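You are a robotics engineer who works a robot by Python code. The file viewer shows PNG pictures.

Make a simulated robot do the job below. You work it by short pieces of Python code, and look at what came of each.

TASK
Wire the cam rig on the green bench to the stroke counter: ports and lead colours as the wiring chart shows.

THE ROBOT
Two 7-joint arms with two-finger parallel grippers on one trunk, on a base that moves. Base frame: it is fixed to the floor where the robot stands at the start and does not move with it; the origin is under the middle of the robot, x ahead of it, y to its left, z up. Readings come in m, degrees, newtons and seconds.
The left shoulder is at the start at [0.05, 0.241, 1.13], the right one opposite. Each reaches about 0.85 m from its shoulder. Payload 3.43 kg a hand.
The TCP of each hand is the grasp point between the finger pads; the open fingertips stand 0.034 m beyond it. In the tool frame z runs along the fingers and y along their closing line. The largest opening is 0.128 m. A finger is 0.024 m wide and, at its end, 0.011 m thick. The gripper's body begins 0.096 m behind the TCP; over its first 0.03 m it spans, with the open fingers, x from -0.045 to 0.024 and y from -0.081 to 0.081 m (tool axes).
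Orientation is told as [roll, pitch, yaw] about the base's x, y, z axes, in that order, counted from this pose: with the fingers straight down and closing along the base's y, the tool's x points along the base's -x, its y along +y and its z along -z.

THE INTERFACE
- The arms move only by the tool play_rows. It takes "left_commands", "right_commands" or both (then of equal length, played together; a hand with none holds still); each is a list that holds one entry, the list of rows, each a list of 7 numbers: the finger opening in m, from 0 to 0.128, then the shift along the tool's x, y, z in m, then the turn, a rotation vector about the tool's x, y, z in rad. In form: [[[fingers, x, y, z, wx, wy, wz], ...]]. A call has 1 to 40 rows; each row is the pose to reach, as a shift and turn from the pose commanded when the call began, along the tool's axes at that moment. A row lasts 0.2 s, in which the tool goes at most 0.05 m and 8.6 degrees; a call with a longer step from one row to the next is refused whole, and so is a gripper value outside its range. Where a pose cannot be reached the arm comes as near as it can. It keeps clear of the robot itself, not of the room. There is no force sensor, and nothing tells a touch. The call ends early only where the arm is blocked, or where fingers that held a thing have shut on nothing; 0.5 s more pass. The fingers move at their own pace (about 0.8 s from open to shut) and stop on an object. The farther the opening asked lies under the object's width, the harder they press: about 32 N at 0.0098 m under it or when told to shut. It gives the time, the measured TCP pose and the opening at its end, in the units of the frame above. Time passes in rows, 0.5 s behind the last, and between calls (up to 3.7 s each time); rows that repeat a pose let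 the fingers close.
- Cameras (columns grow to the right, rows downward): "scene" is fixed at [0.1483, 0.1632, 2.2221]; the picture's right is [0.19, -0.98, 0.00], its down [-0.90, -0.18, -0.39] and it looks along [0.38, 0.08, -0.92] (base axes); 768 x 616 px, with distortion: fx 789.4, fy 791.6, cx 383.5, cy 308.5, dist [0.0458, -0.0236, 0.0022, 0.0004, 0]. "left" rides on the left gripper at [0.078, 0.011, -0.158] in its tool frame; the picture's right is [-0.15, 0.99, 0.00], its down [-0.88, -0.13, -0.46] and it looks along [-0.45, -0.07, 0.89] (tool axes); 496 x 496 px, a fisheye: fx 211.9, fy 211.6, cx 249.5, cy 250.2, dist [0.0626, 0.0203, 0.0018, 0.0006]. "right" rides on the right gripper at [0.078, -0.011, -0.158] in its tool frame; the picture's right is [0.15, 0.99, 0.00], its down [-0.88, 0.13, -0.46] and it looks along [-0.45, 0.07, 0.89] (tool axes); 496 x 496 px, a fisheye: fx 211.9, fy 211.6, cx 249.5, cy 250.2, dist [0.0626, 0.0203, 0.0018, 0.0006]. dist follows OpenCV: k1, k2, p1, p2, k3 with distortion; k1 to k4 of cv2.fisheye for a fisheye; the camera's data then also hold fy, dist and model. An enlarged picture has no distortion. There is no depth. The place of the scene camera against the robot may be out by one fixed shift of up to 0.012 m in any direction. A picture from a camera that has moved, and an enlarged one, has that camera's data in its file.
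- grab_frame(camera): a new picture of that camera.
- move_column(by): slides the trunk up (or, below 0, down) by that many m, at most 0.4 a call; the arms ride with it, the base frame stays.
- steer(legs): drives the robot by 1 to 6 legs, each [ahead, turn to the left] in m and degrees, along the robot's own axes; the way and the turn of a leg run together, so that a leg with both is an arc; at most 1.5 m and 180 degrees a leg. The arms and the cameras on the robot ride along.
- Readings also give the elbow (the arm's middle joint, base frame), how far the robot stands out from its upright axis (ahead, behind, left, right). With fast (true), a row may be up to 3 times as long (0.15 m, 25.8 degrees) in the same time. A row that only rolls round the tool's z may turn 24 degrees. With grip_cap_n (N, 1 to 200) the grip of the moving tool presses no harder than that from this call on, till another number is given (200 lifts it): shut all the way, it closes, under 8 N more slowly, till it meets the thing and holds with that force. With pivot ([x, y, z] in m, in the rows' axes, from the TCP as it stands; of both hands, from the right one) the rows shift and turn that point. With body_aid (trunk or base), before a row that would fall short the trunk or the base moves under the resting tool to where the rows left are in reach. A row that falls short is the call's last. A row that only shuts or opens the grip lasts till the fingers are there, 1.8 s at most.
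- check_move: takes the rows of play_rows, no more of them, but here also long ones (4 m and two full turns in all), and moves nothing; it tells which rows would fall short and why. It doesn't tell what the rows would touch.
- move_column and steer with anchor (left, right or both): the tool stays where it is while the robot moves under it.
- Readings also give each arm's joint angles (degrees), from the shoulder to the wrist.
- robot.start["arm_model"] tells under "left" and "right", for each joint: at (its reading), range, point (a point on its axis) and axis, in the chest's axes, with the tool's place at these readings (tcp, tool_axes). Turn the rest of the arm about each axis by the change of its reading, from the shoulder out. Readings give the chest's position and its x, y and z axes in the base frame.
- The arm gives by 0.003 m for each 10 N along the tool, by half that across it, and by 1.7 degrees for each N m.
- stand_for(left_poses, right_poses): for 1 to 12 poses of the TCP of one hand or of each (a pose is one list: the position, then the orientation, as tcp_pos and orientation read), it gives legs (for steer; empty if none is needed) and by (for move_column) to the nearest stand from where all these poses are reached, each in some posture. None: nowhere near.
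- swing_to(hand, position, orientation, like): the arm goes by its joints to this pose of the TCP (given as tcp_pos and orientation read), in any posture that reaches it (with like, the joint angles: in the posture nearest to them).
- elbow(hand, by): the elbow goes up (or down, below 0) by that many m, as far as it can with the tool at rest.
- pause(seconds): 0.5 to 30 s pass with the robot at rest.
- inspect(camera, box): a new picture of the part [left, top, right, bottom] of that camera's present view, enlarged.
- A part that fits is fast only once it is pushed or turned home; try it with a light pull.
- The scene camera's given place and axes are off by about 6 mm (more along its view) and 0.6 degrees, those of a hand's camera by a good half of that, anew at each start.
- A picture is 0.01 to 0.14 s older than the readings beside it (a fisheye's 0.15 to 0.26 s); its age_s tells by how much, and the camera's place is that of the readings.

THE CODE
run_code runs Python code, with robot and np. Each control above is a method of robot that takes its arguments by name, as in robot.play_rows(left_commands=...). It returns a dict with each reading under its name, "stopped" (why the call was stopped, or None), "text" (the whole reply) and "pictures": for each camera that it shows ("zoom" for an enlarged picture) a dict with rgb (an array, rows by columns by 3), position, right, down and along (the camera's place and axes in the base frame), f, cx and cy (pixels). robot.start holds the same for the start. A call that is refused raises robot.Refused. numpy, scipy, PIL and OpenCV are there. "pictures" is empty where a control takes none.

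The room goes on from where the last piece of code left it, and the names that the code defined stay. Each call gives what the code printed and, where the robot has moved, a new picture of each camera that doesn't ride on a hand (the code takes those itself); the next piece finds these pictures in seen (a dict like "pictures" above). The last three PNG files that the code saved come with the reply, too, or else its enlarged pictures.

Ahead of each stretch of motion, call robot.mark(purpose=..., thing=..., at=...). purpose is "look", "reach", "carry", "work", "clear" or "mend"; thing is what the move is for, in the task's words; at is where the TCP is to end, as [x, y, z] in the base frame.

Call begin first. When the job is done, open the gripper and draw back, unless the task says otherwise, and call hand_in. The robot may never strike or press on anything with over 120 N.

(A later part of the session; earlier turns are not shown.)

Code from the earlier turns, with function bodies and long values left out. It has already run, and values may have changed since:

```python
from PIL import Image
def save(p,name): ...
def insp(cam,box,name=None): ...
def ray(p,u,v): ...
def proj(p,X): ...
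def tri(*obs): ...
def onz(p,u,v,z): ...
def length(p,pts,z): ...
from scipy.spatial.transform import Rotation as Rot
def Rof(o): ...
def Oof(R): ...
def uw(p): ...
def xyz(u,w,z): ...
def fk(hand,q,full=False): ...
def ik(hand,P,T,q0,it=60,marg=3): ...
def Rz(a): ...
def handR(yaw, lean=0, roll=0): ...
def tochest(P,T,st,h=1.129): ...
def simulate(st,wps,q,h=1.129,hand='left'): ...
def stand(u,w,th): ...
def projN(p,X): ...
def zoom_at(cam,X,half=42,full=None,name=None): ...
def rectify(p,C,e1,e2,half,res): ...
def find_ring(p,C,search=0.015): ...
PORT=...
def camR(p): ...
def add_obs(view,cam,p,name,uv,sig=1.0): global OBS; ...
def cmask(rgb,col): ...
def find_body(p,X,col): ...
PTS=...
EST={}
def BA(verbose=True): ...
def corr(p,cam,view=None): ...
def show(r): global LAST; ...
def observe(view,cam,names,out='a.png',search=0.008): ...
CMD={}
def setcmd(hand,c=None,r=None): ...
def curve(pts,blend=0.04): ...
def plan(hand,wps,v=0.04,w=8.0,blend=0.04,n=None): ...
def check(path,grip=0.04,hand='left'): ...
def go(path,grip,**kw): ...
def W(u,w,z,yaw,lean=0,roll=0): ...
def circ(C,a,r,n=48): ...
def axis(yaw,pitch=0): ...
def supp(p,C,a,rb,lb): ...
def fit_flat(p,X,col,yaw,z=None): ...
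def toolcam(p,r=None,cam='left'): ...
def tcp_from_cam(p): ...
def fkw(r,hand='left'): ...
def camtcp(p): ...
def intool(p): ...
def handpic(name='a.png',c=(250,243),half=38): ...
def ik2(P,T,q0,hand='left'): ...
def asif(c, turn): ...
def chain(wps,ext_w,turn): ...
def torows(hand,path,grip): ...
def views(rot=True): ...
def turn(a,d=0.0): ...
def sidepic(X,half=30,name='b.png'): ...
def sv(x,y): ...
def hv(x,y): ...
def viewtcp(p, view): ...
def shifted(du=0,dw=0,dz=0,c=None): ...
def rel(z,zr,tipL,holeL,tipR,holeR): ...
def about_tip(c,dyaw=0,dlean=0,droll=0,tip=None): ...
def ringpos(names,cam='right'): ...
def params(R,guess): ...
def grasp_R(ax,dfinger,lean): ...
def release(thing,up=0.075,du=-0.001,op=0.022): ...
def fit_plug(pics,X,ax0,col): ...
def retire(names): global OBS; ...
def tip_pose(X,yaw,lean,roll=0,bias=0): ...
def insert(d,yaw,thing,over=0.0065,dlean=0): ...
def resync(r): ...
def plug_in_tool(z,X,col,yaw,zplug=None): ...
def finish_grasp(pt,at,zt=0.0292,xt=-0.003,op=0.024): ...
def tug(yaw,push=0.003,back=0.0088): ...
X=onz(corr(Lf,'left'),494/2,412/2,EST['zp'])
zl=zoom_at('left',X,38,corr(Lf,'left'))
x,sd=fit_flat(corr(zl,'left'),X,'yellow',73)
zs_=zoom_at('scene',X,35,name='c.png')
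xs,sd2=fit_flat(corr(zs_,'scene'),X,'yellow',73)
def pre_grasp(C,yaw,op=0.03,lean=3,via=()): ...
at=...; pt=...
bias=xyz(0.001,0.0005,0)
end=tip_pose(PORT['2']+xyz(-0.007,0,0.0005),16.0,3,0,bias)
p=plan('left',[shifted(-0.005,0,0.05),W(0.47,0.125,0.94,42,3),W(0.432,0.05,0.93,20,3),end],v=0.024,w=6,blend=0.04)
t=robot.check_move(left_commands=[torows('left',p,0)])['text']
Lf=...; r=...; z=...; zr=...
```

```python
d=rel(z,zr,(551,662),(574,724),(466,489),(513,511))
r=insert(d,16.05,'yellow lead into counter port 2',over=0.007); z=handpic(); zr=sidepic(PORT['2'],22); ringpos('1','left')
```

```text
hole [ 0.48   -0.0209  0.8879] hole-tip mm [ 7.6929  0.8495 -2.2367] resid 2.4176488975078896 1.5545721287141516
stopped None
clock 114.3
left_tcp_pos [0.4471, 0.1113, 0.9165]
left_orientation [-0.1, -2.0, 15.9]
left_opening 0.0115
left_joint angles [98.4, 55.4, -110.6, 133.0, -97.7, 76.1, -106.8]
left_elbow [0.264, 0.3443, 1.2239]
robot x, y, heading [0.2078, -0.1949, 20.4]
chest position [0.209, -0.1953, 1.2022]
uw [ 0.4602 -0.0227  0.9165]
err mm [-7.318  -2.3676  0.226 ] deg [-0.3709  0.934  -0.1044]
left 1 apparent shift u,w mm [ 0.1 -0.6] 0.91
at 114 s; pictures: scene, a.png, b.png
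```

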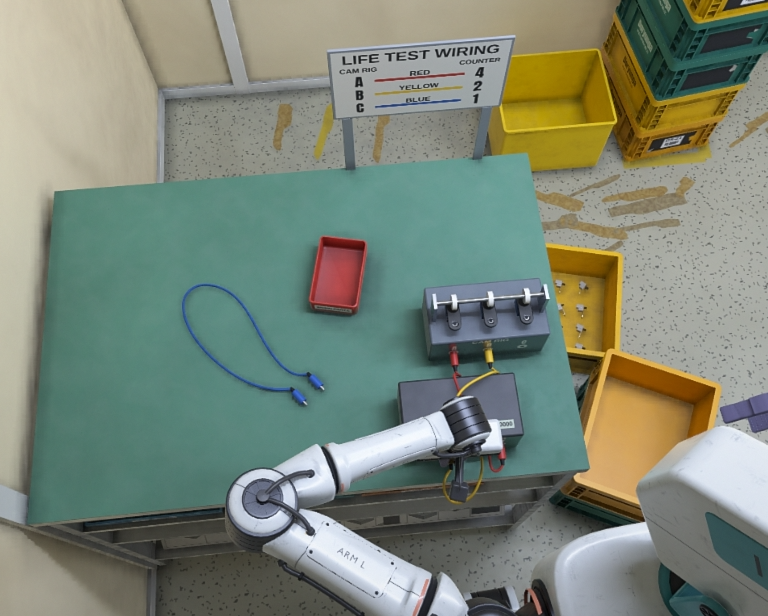

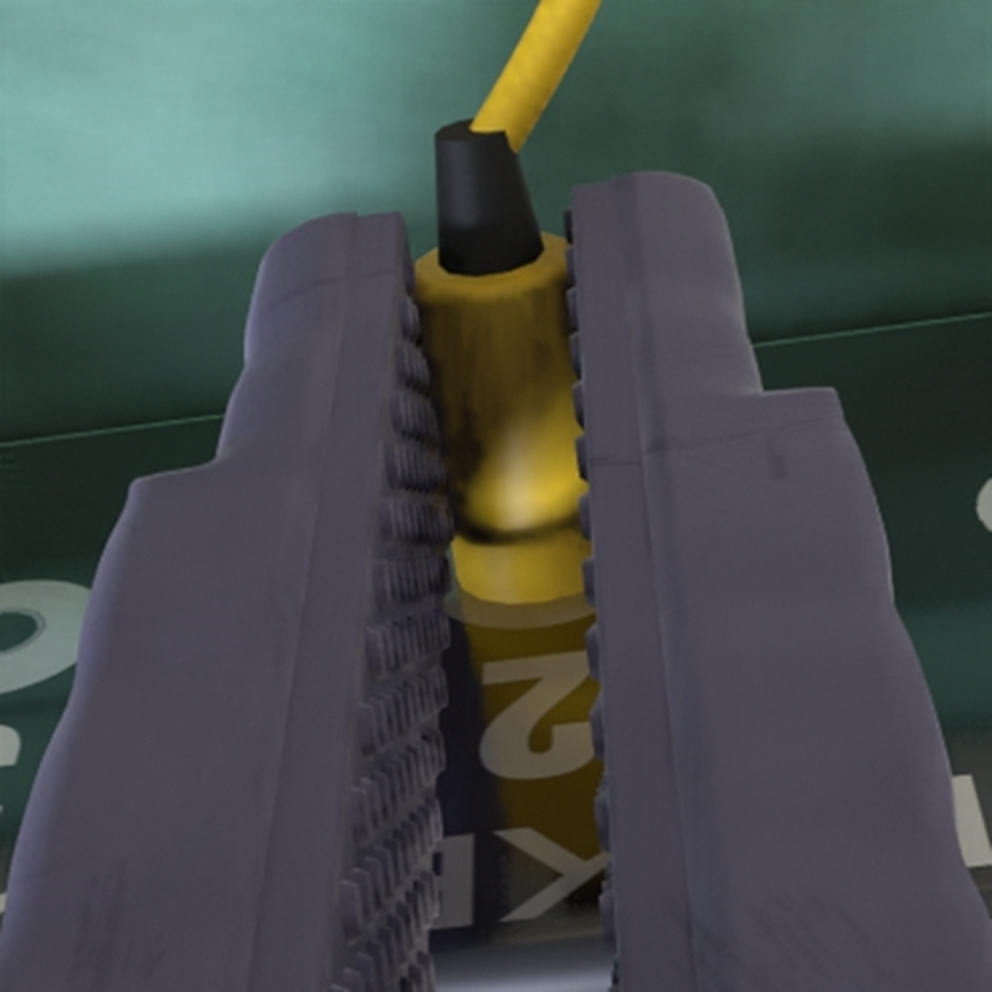

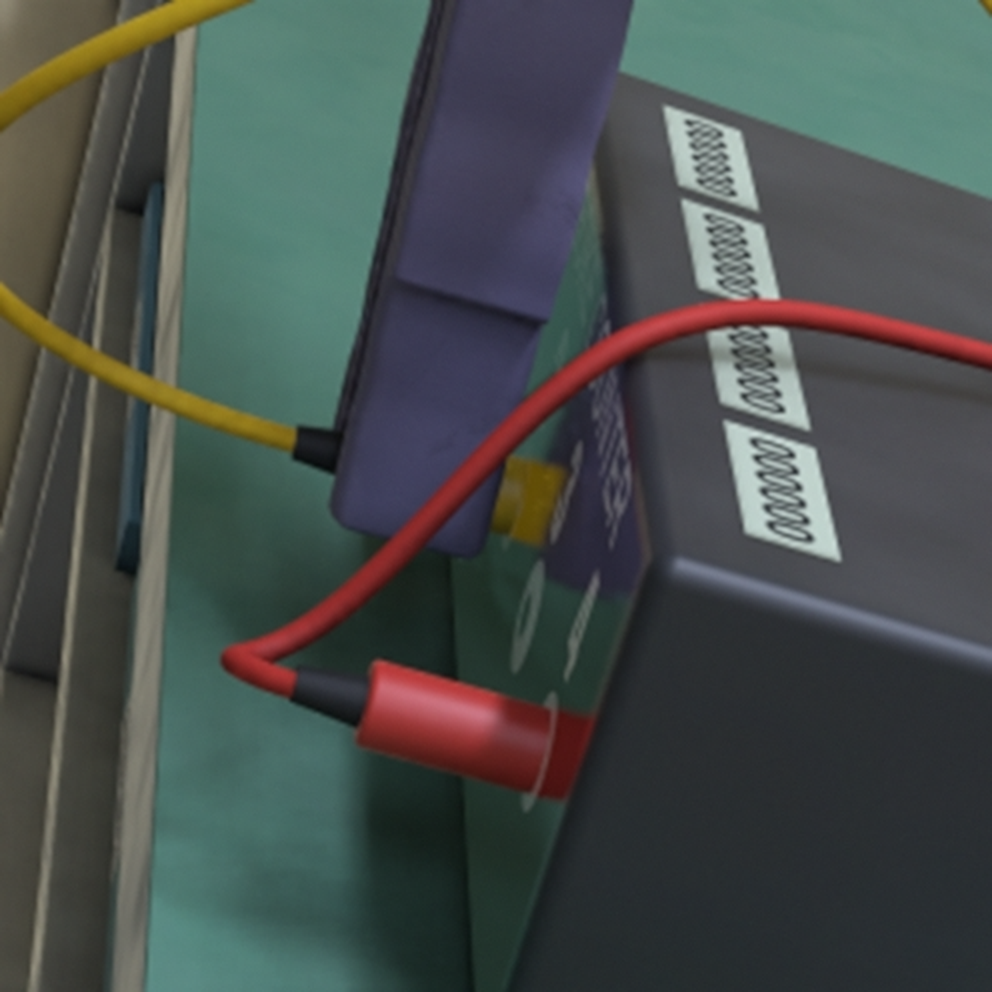

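```python
r=tug(16.05,0.003,0.0098); z=handpic(); zr=sidepic(PORT['2'],22); Lf,Rf=views()
```

```text
stopped None
clock 115.6
left_tcp_pos [0.4474, 0.1116, 0.9157]
left_orientation [0.0, -3.3, 15.9]
left_opening 0.0115
left_joint angles [98.2, 56.2, -110.6, 134.7, -99.8, 76.0, -105.3]
left_elbow [0.2602, 0.3449, 1.2216]
robot x, y, heading [0.2081, -0.1949, 20.3]
chest position [0.2098, -0.1955, 1.2023]
uw [ 0.4606 -0.0225  0.9157]
err mm [ 2.4     0.6419 -0.574 ] deg [ 0.0824 -0.2885 -0.1   ]
at 116 s; pictures: scene, a.png, b.png, c.png
```

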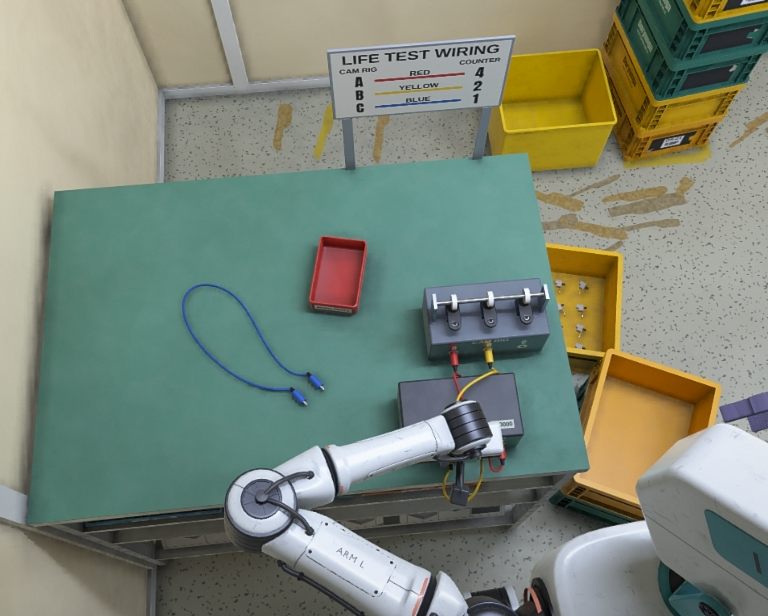

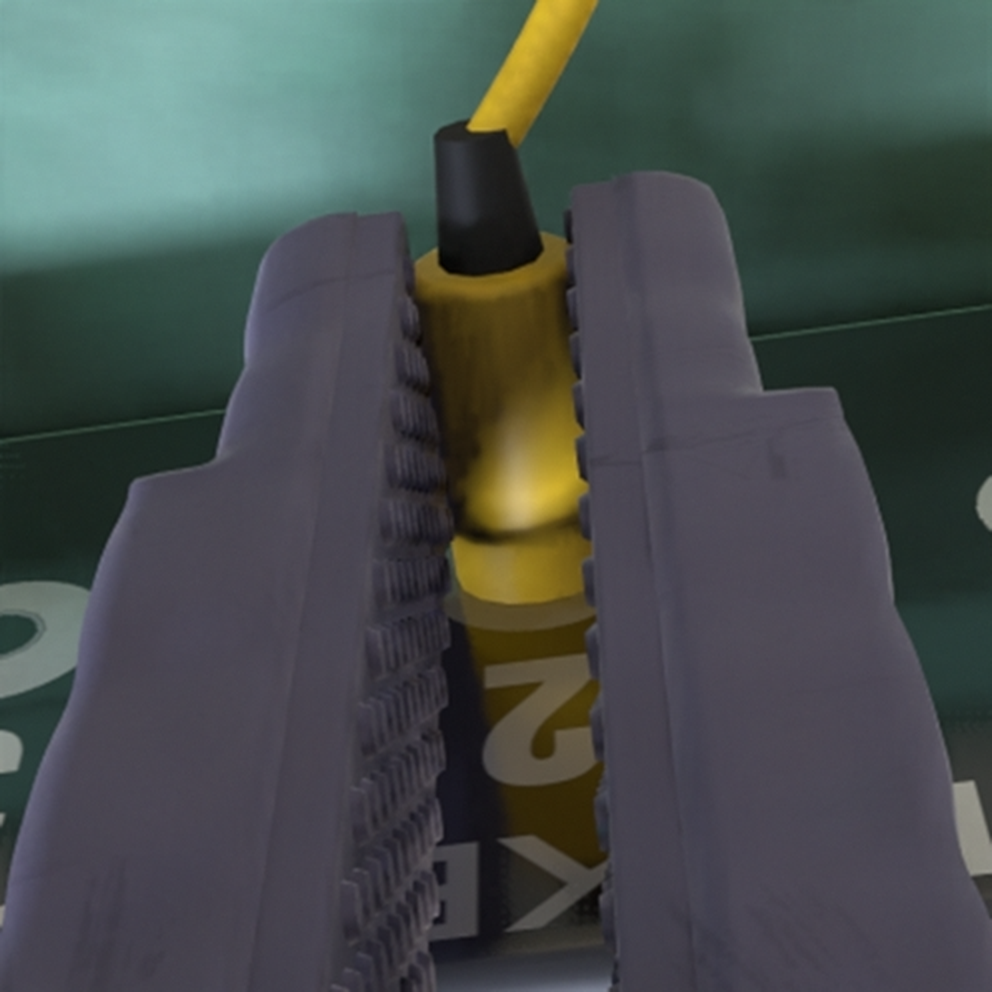

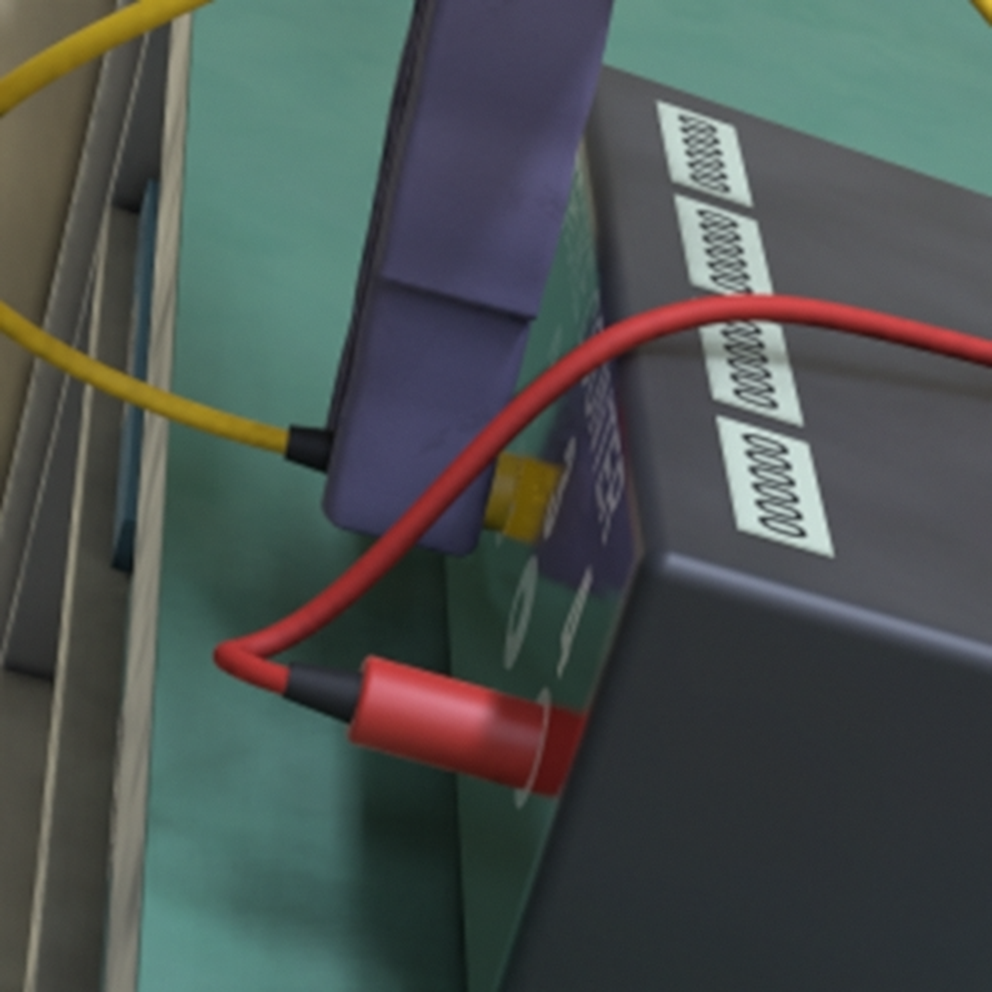

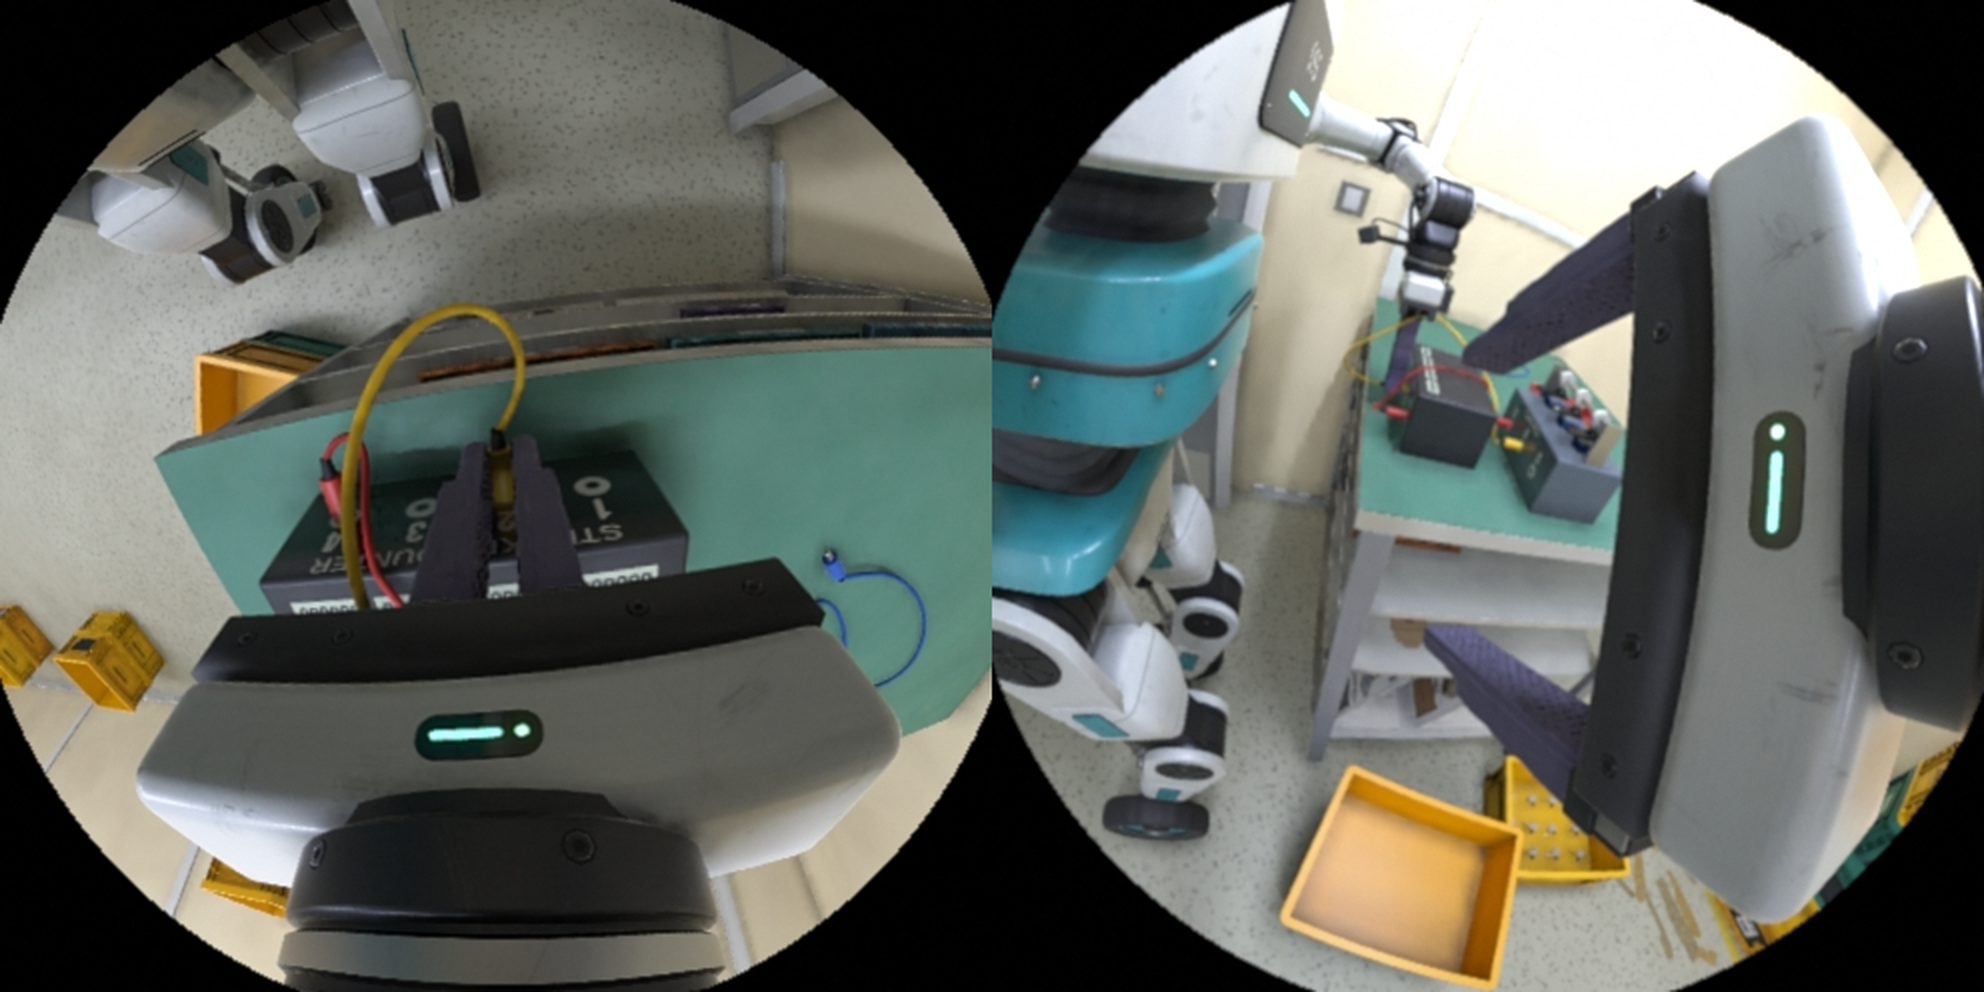

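```python
zz=[sidepic(PORT['2'],22,None) for _ in range(4)]
im=np.mean([q['rgb'].astype(float) for q in zz],0); im=np.rot90(im)
crop=np.clip(im[205:425,170:330]*1.7,0,255).astype(np.uint8)
Image.fromarray(crop).resize((160*7,220*7),Image.BICUBIC).save('a.png')
```

```text
at 116 s; pictures: a.png
```

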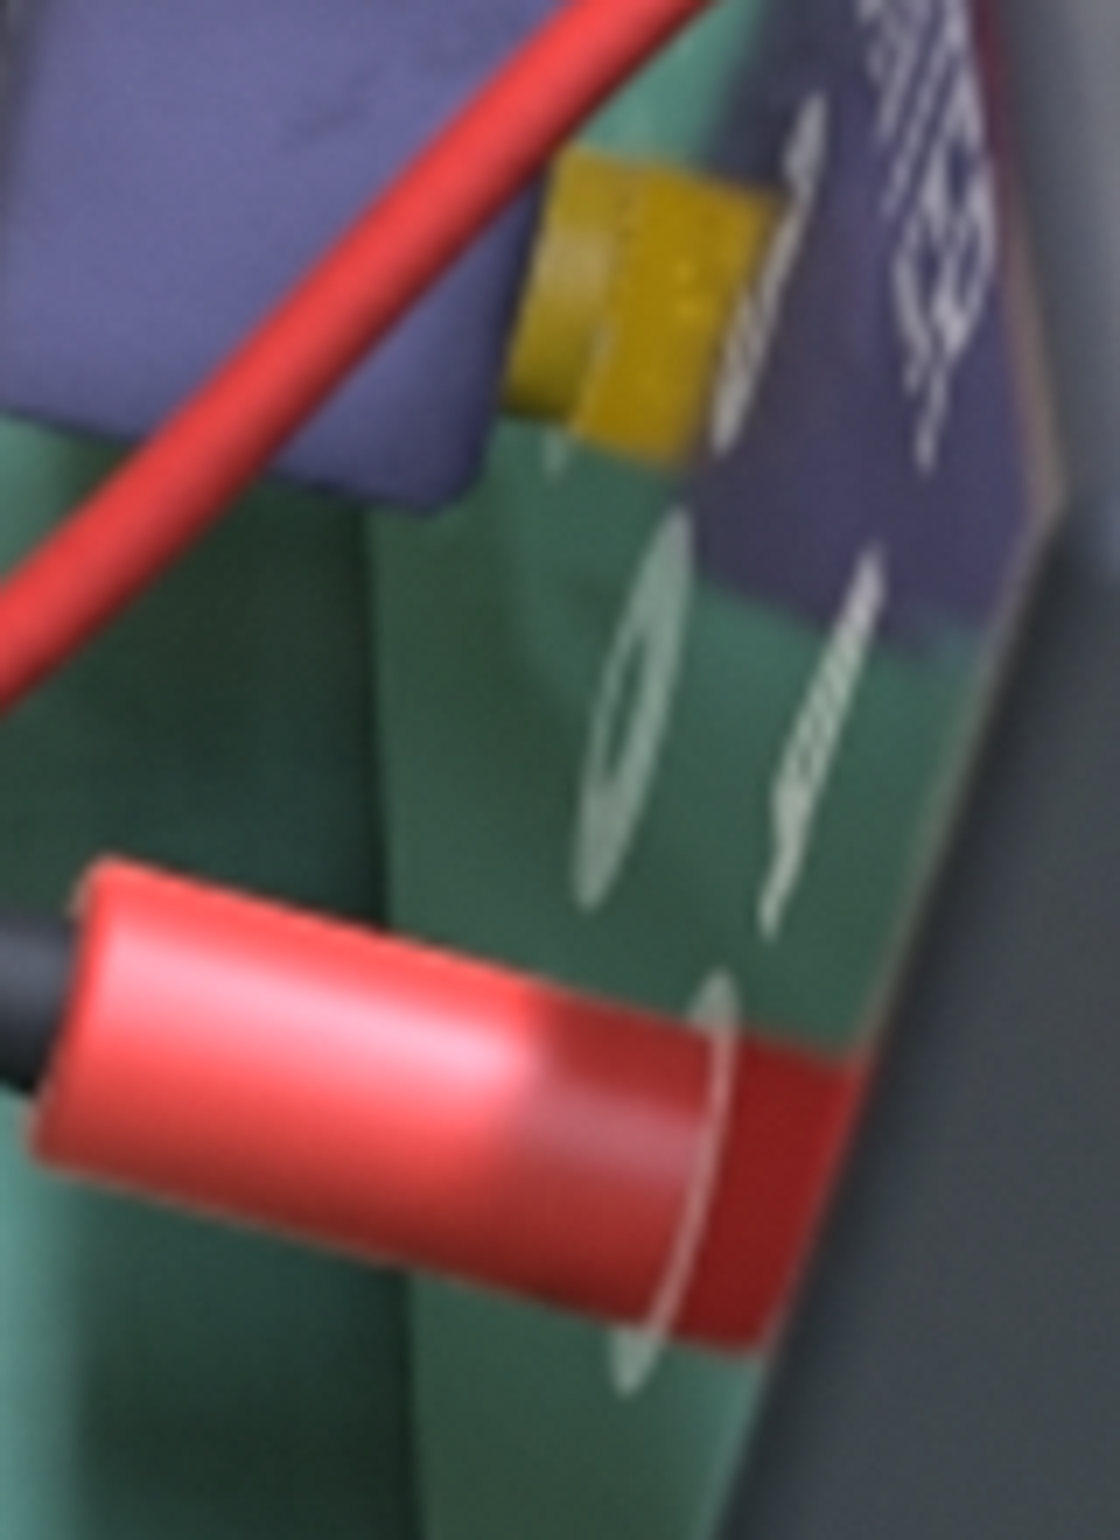

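```python
r=release('yellow lead',up=0.045,du=-0.001,op=0.021)
zr=sidepic(PORT['2'],22)
zs_=zoom_at('scene',PTS['b1'],52); x,sd=fit_flat(corr(zs_,'scene'),PTS['b1'],'blue',234); print(x,sd)
robot.mark(purpose='reach',thing='blue lead',at=[float(x[0]),float(x[1]),0.885])
r=pre_grasp(x,x[2],via=[W(0.452,0.03,1.02,35,3),W(0.55,0.18,1.02,190,3)]); z=handpic(); pt,at=plug_in_tool(z,PTS['b1'],'blue',x[2]); Lf,Rf=views()
```

```text
stopped None
clock 117.3
left_tcp_pos [0.4433, 0.1124, 0.9607]
left_orientation [-0.1, -2.9, 15.9]
left_opening 0.0217
left_joint angles [103.4, 57.5, -105.7, 136.0, -90.9, 80.9, -106.8]
left_elbow [0.2523, 0.3459, 1.238]
robot x, y, heading [0.2079, -0.1949, 20.4]
chest position [0.2094, -0.1953, 1.2024]
uw [ 0.4569 -0.0205  0.9607]
err mm [-0.7427  1.7309 -0.574 ] deg [-0.1235  0.0687 -0.1051]
[  0.5135   0.3942 234.2699  -0.0061   0.0258] 0.5722948819594669
30 every row is in reach
stopped None
clock 123.7
left_tcp_pos [0.5166, 0.3981, 0.897]
left_orientation [0.1, -3.2, -125.6]
left_opening 0.0294
left_joint angles [95.9, 60.6, -112.4, 75.0, -80.0, 76.3, 46.1]
left_elbow [0.2383, 0.3533, 1.2116]
robot x, y, heading [0.2079, -0.1949, 20.4]
chest position [0.2093, -0.1953, 1.2021]
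uw [0.6096 0.2318 0.897 ]
err mm [ 0.4389  0.1823 -0.2845] deg [-0.2207  0.0355  0.1355]
fit [  0.5151   0.393  234.7211   0.0061   0.0252] 0.6010791518677506 in tool [-0.0022  0.0004  0.0412] bias [ 0.0011 -0.0009 -0.    ]
at 124 s; pictures: scene, b.png, a.png, c.png
```

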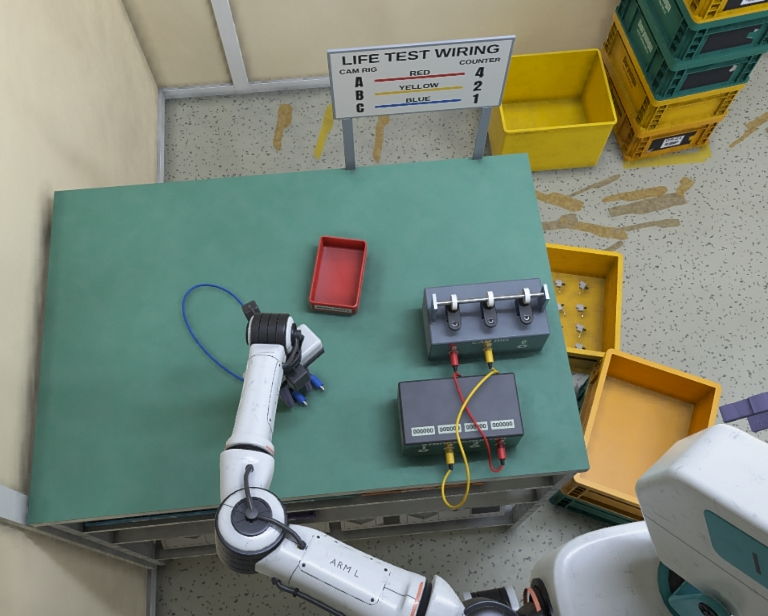

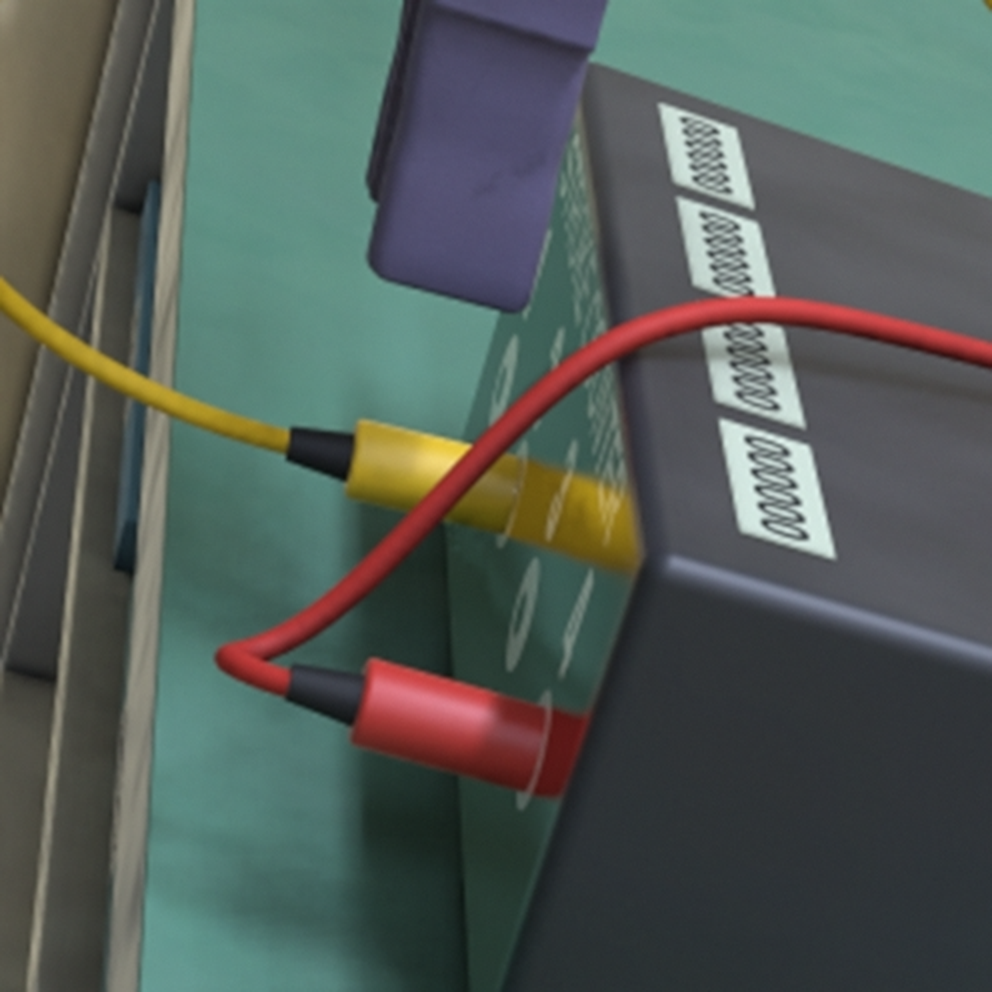

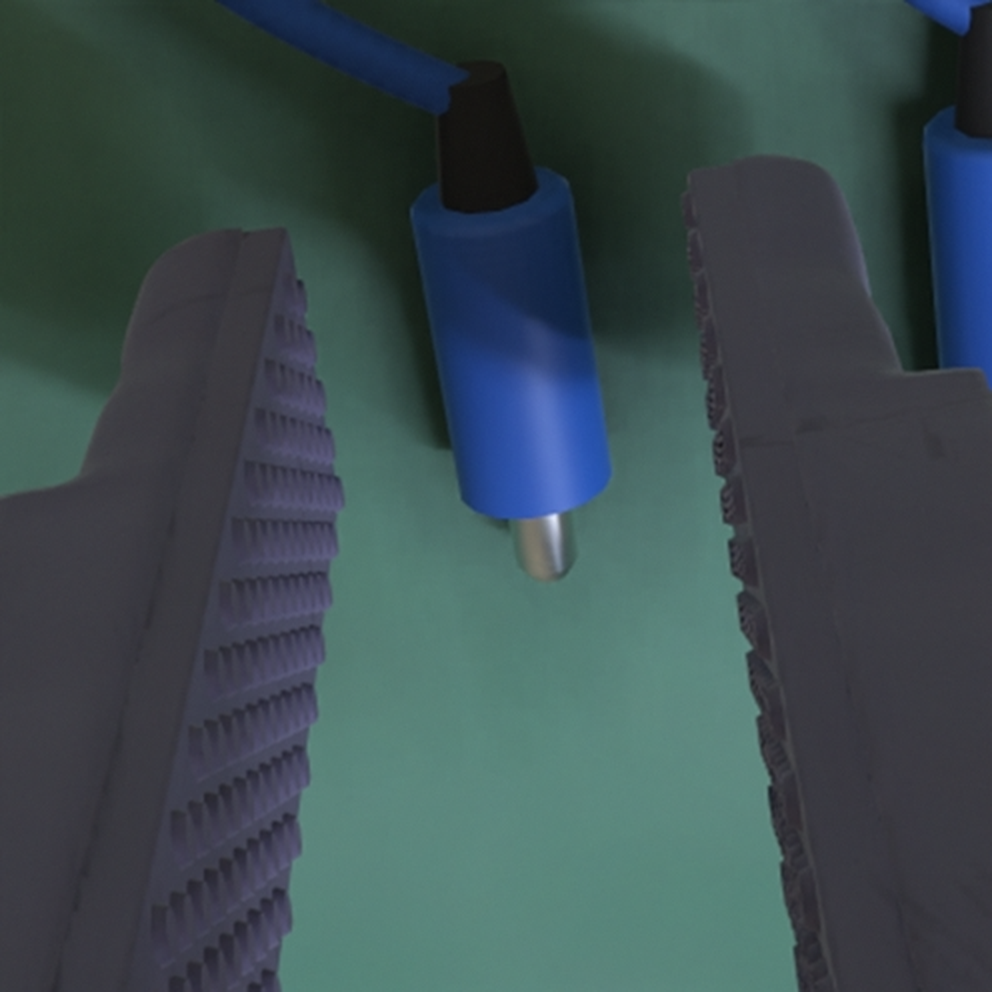

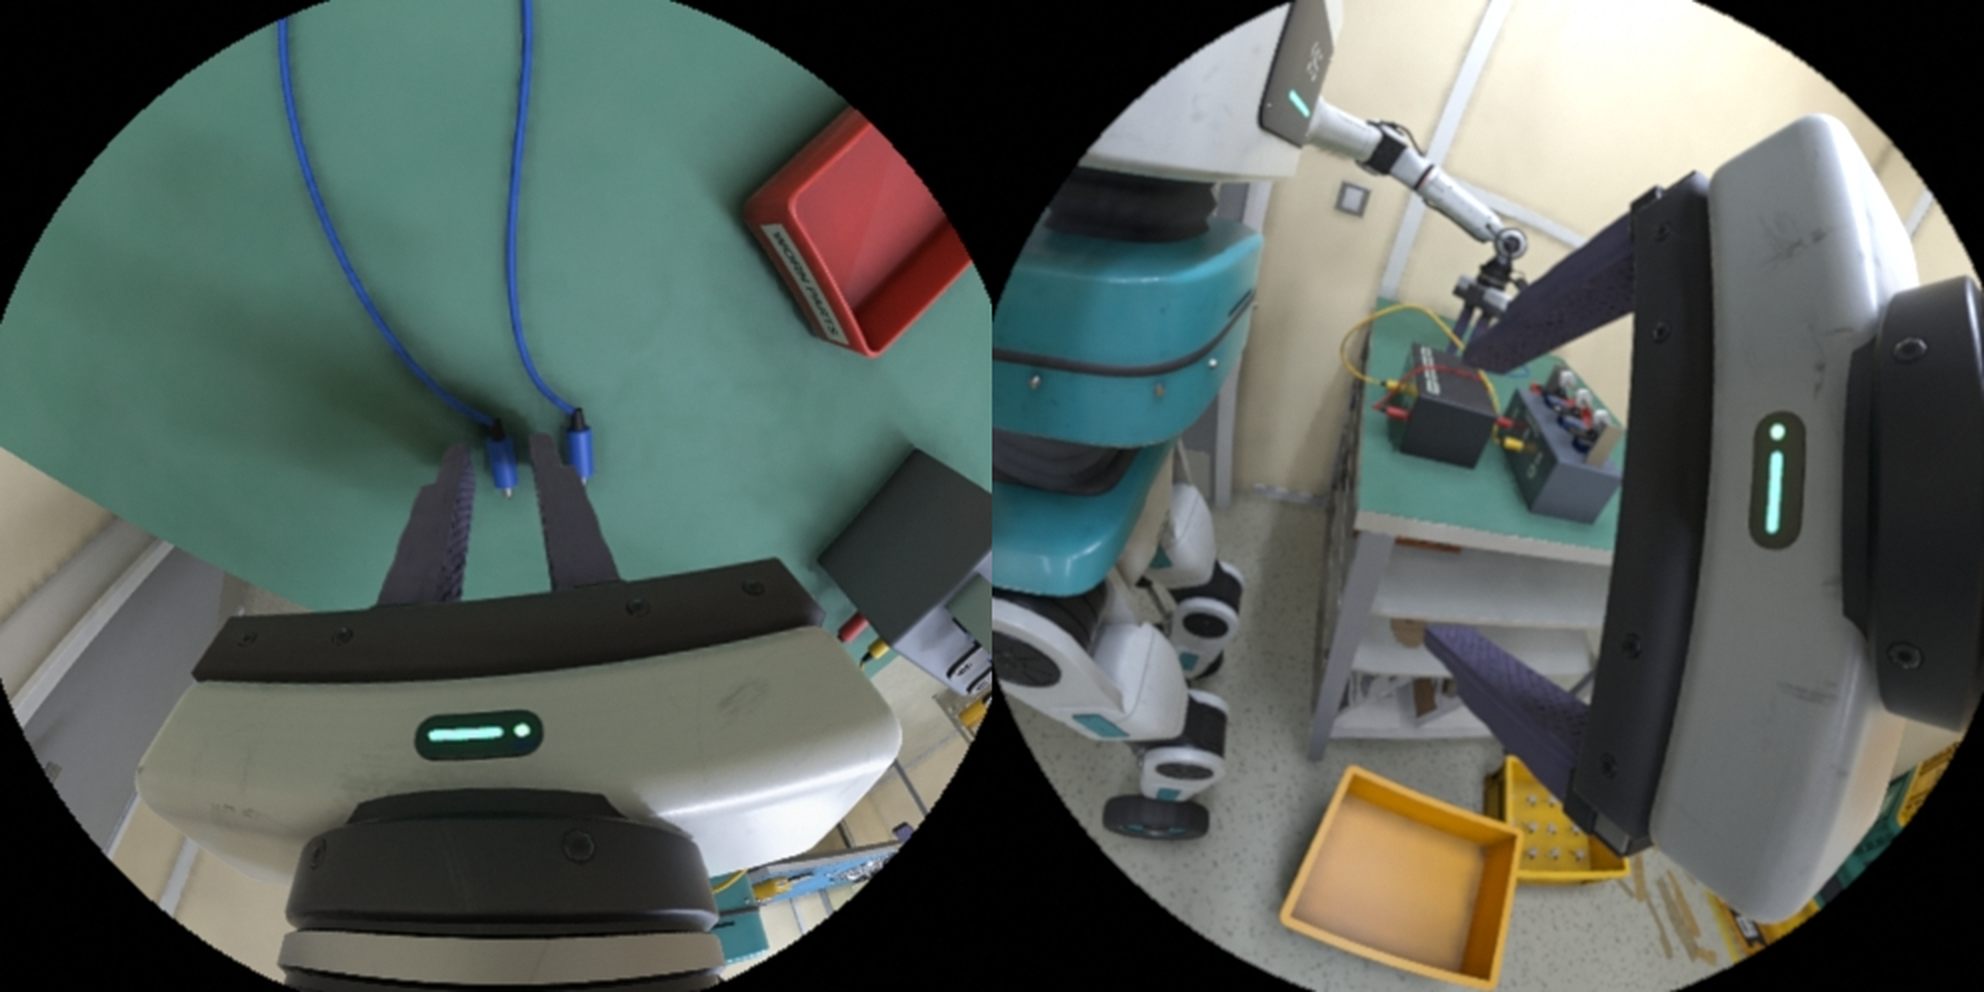

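```python
r=finish_grasp(pt,at,zt=0.0286); z=handpic()
up=[W(0.61,0.232,0.97,222,3,0),W(0.615,0.24,1.25,135,10,22),W(0.62,0.26,1.56,62,68,25)]
down=[W(0.68,0.29,1.44,55,52,15),W(0.67,0.10,1.30,35,25,5),W(0.62,-0.16,1.16,18,6),W(0.614,-0.1775,0.988,16.5,3)]
p=plan('left',up,v=0.038,w=7.6,blend=0.08); check(np.vstack([p,down]),0)
def maxstep(p):
    Rs=[handR(*c[3:]) for c in np.vstack([CMD['left'],p])]; return max(np.degrees(Rot.from_matrix(a.T@b).magnitude()) for a,b in zip(Rs,Rs[1:]))
print(len(p),maxstep(p))
```

```text
stopped None
clock 125.0
left_tcp_pos [0.5172, 0.397, 0.8838]
left_orientation [-0.1, -3.1, -125.0]
left_opening 0.0115
left_joint angles [94.5, 60.1, -112.6, 74.8, -80.6, 74.7, 46.9]
left_elbow [0.2414, 0.3519, 1.2051]
robot x, y, heading [0.2079, -0.1949, 20.4]
chest position [0.2093, -0.1955, 1.2021]
uw [0.6099 0.2306 0.8838]
err mm [ 0.66   -0.8195 -0.8673] deg [-0.0243  0.1392  0.2543]
31 every row is in reach
27 7.554100277750708
at 125 s; pictures: scene, a.png
```

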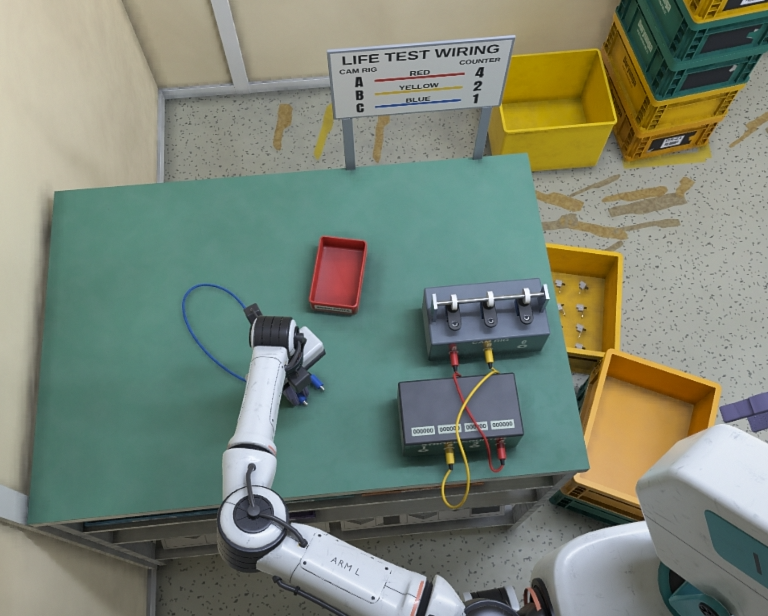

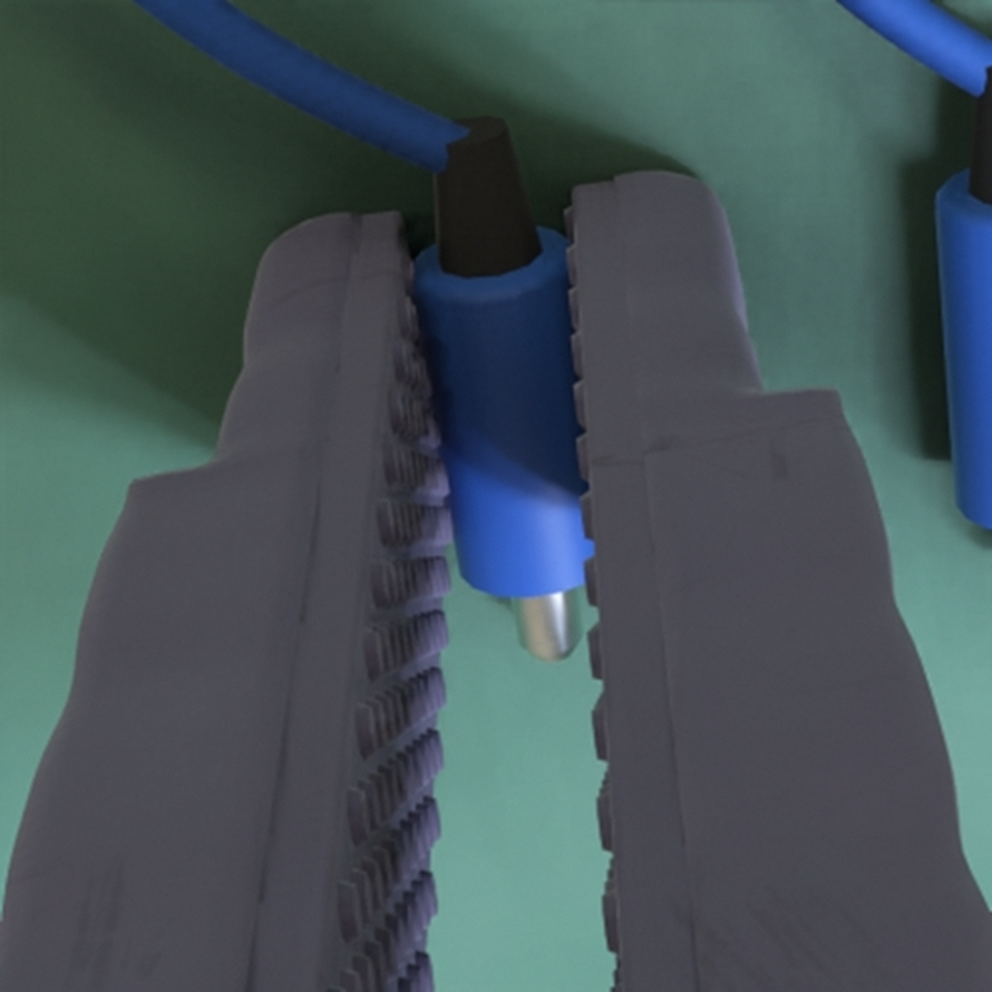

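```python
up=[W(0.61,0.24,1.14,224,-12,2),W(0.62,0.26,1.40,140,0,50),W(0.64,0.28,1.55,64,62,35)]
p=plan('left',up,v=0.04,w=7.6,blend=0.08)
t=robot.check_move(left_commands=[torows('left',np.vstack([p,down]),0)])['text']; print(len(p),maxstep(p),t)
if 'every row' in t and maxstep(p)<8.5:
    robot.mark(purpose='carry',thing='blue lead',at=[float(x) for x in xyz(0.617,-0.1775,0.918)])
    r=go(p,0); z=handpic(); Lf,Rf=views()
```

```text
32 7.5305018519728595 every row is in reach
stopped None
clock 131.8
left_tcp_pos [0.5308, 0.4529, 1.5489]
left_orientation [-56.1, -46.2, 111.4]
left_opening 0.0115
left_joint angles [153.7, 46.0, -102.5, 60.9, -108.0, 84.9, -112.5]
left_elbow [0.1938, 0.2808, 1.4025]
robot x, y, heading [0.2079, -0.1949, 20.4]
chest position [0.2098, -0.1957, 1.2001]
uw [0.639  0.2802 1.5489]
err mm [-0.9556 -0.1298 -1.1   ] deg [-0.1313 -0.0073  0.2735]
at 133 s; pictures: scene, a.png, c.png
```

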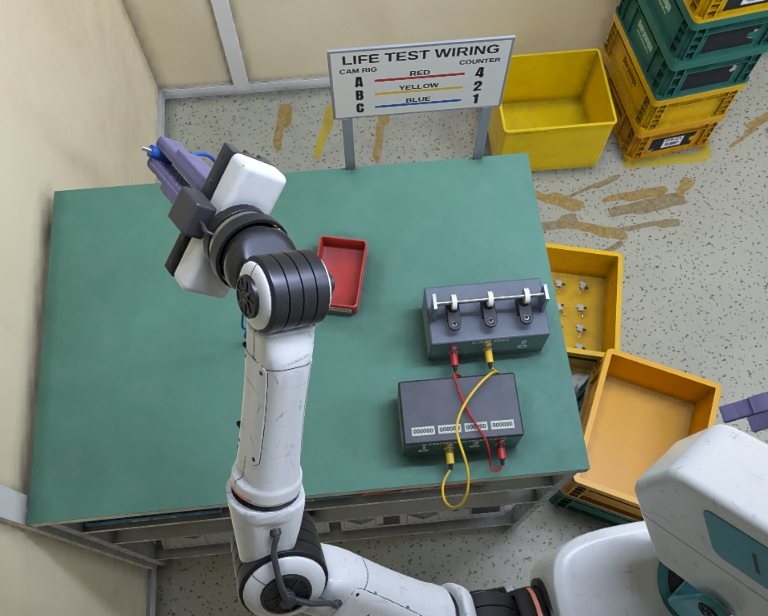

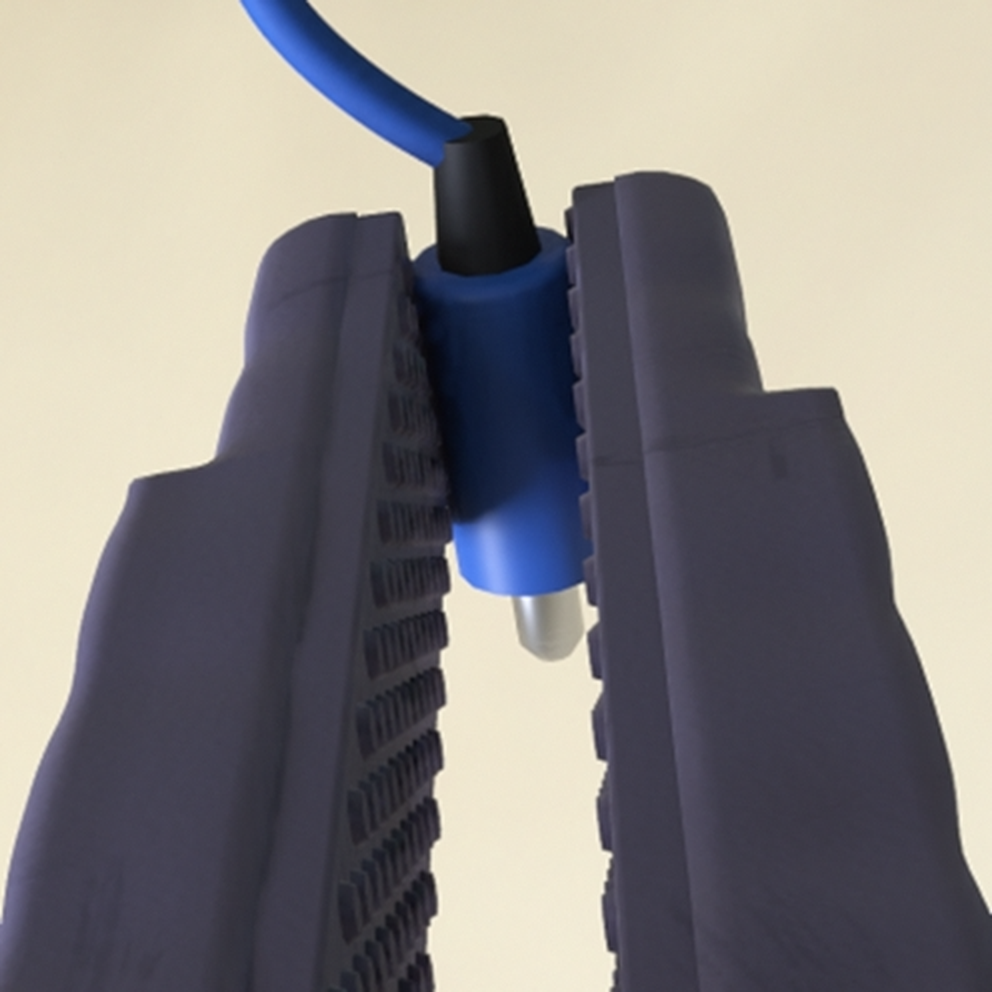

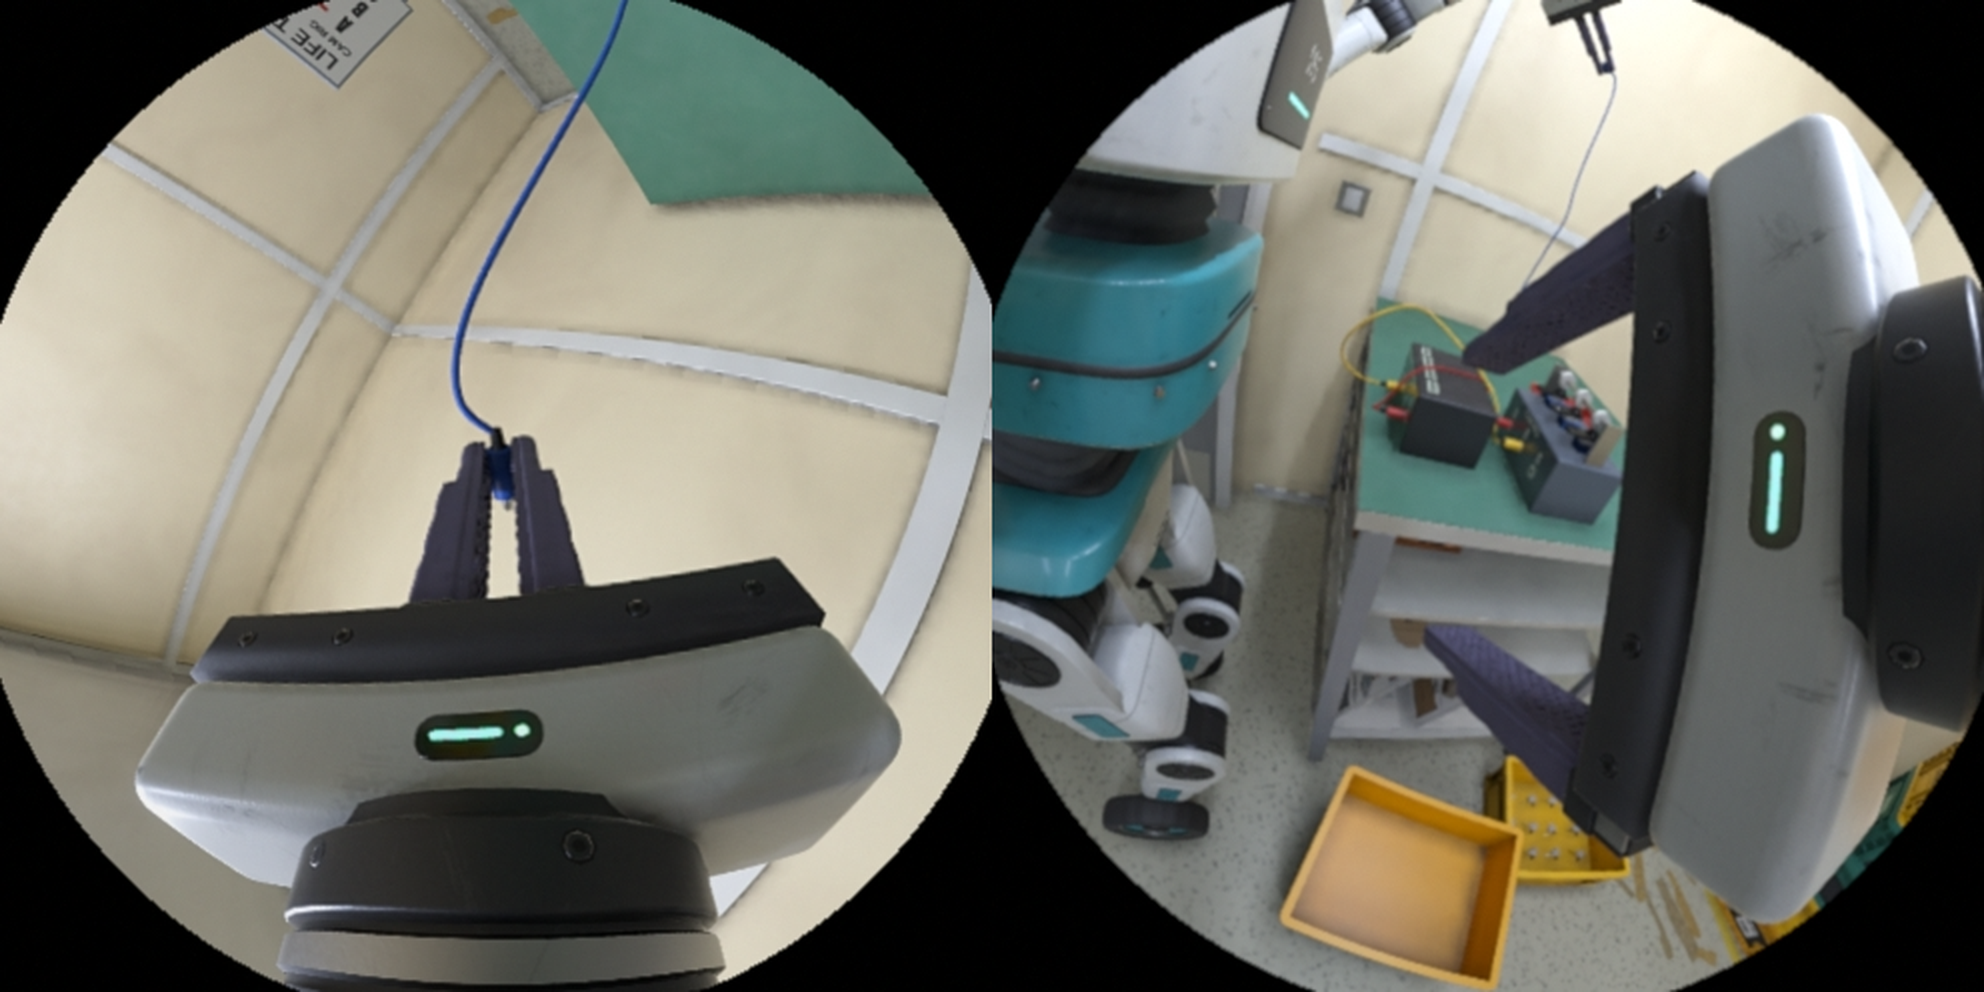

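```python
down=[W(0.665,0.27,1.43,54,48,18),W(0.655,0.08,1.29,34,24,5),W(0.618,-0.175,1.14,17,5),W(0.614,-0.1775,0.985,16.5,3)]
p=plan('left',down,v=0.03,w=7,blend=0.07)
t=robot.check_move(left_commands=[torows('left',p,0)])['text']; print(len(p),maxstep(p),t)
if 'every row' in t:
    r=go(p,0); z=handpic(); zr=sidepic(xyz(0.625,-0.177,0.92)); Lf,Rf=views()
```

```text
28 6.439960390559044 every row is in reach
stopped None
clock 143.6
left_tcp_pos [0.64, 0.0087, 0.9825]
left_orientation [-0.3, -3.0, 16.8]
left_opening 0.0115
left_joint angles [108.0, 16.0, -110.2, 90.9, -75.1, 73.9, -113.5]
left_elbow [0.4226, 0.2133, 1.2877]
robot x, y, heading [0.2079, -0.1949, 20.4]
chest position [0.2116, -0.1945, 1.2019]
uw [ 0.6152 -0.1767  0.9825]
err mm [ 0.9027  1.1587 -2.5   ] deg [-0.287  -0.0858  0.2843]
at 144 s; pictures: scene, a.png, b.png, c.png
```

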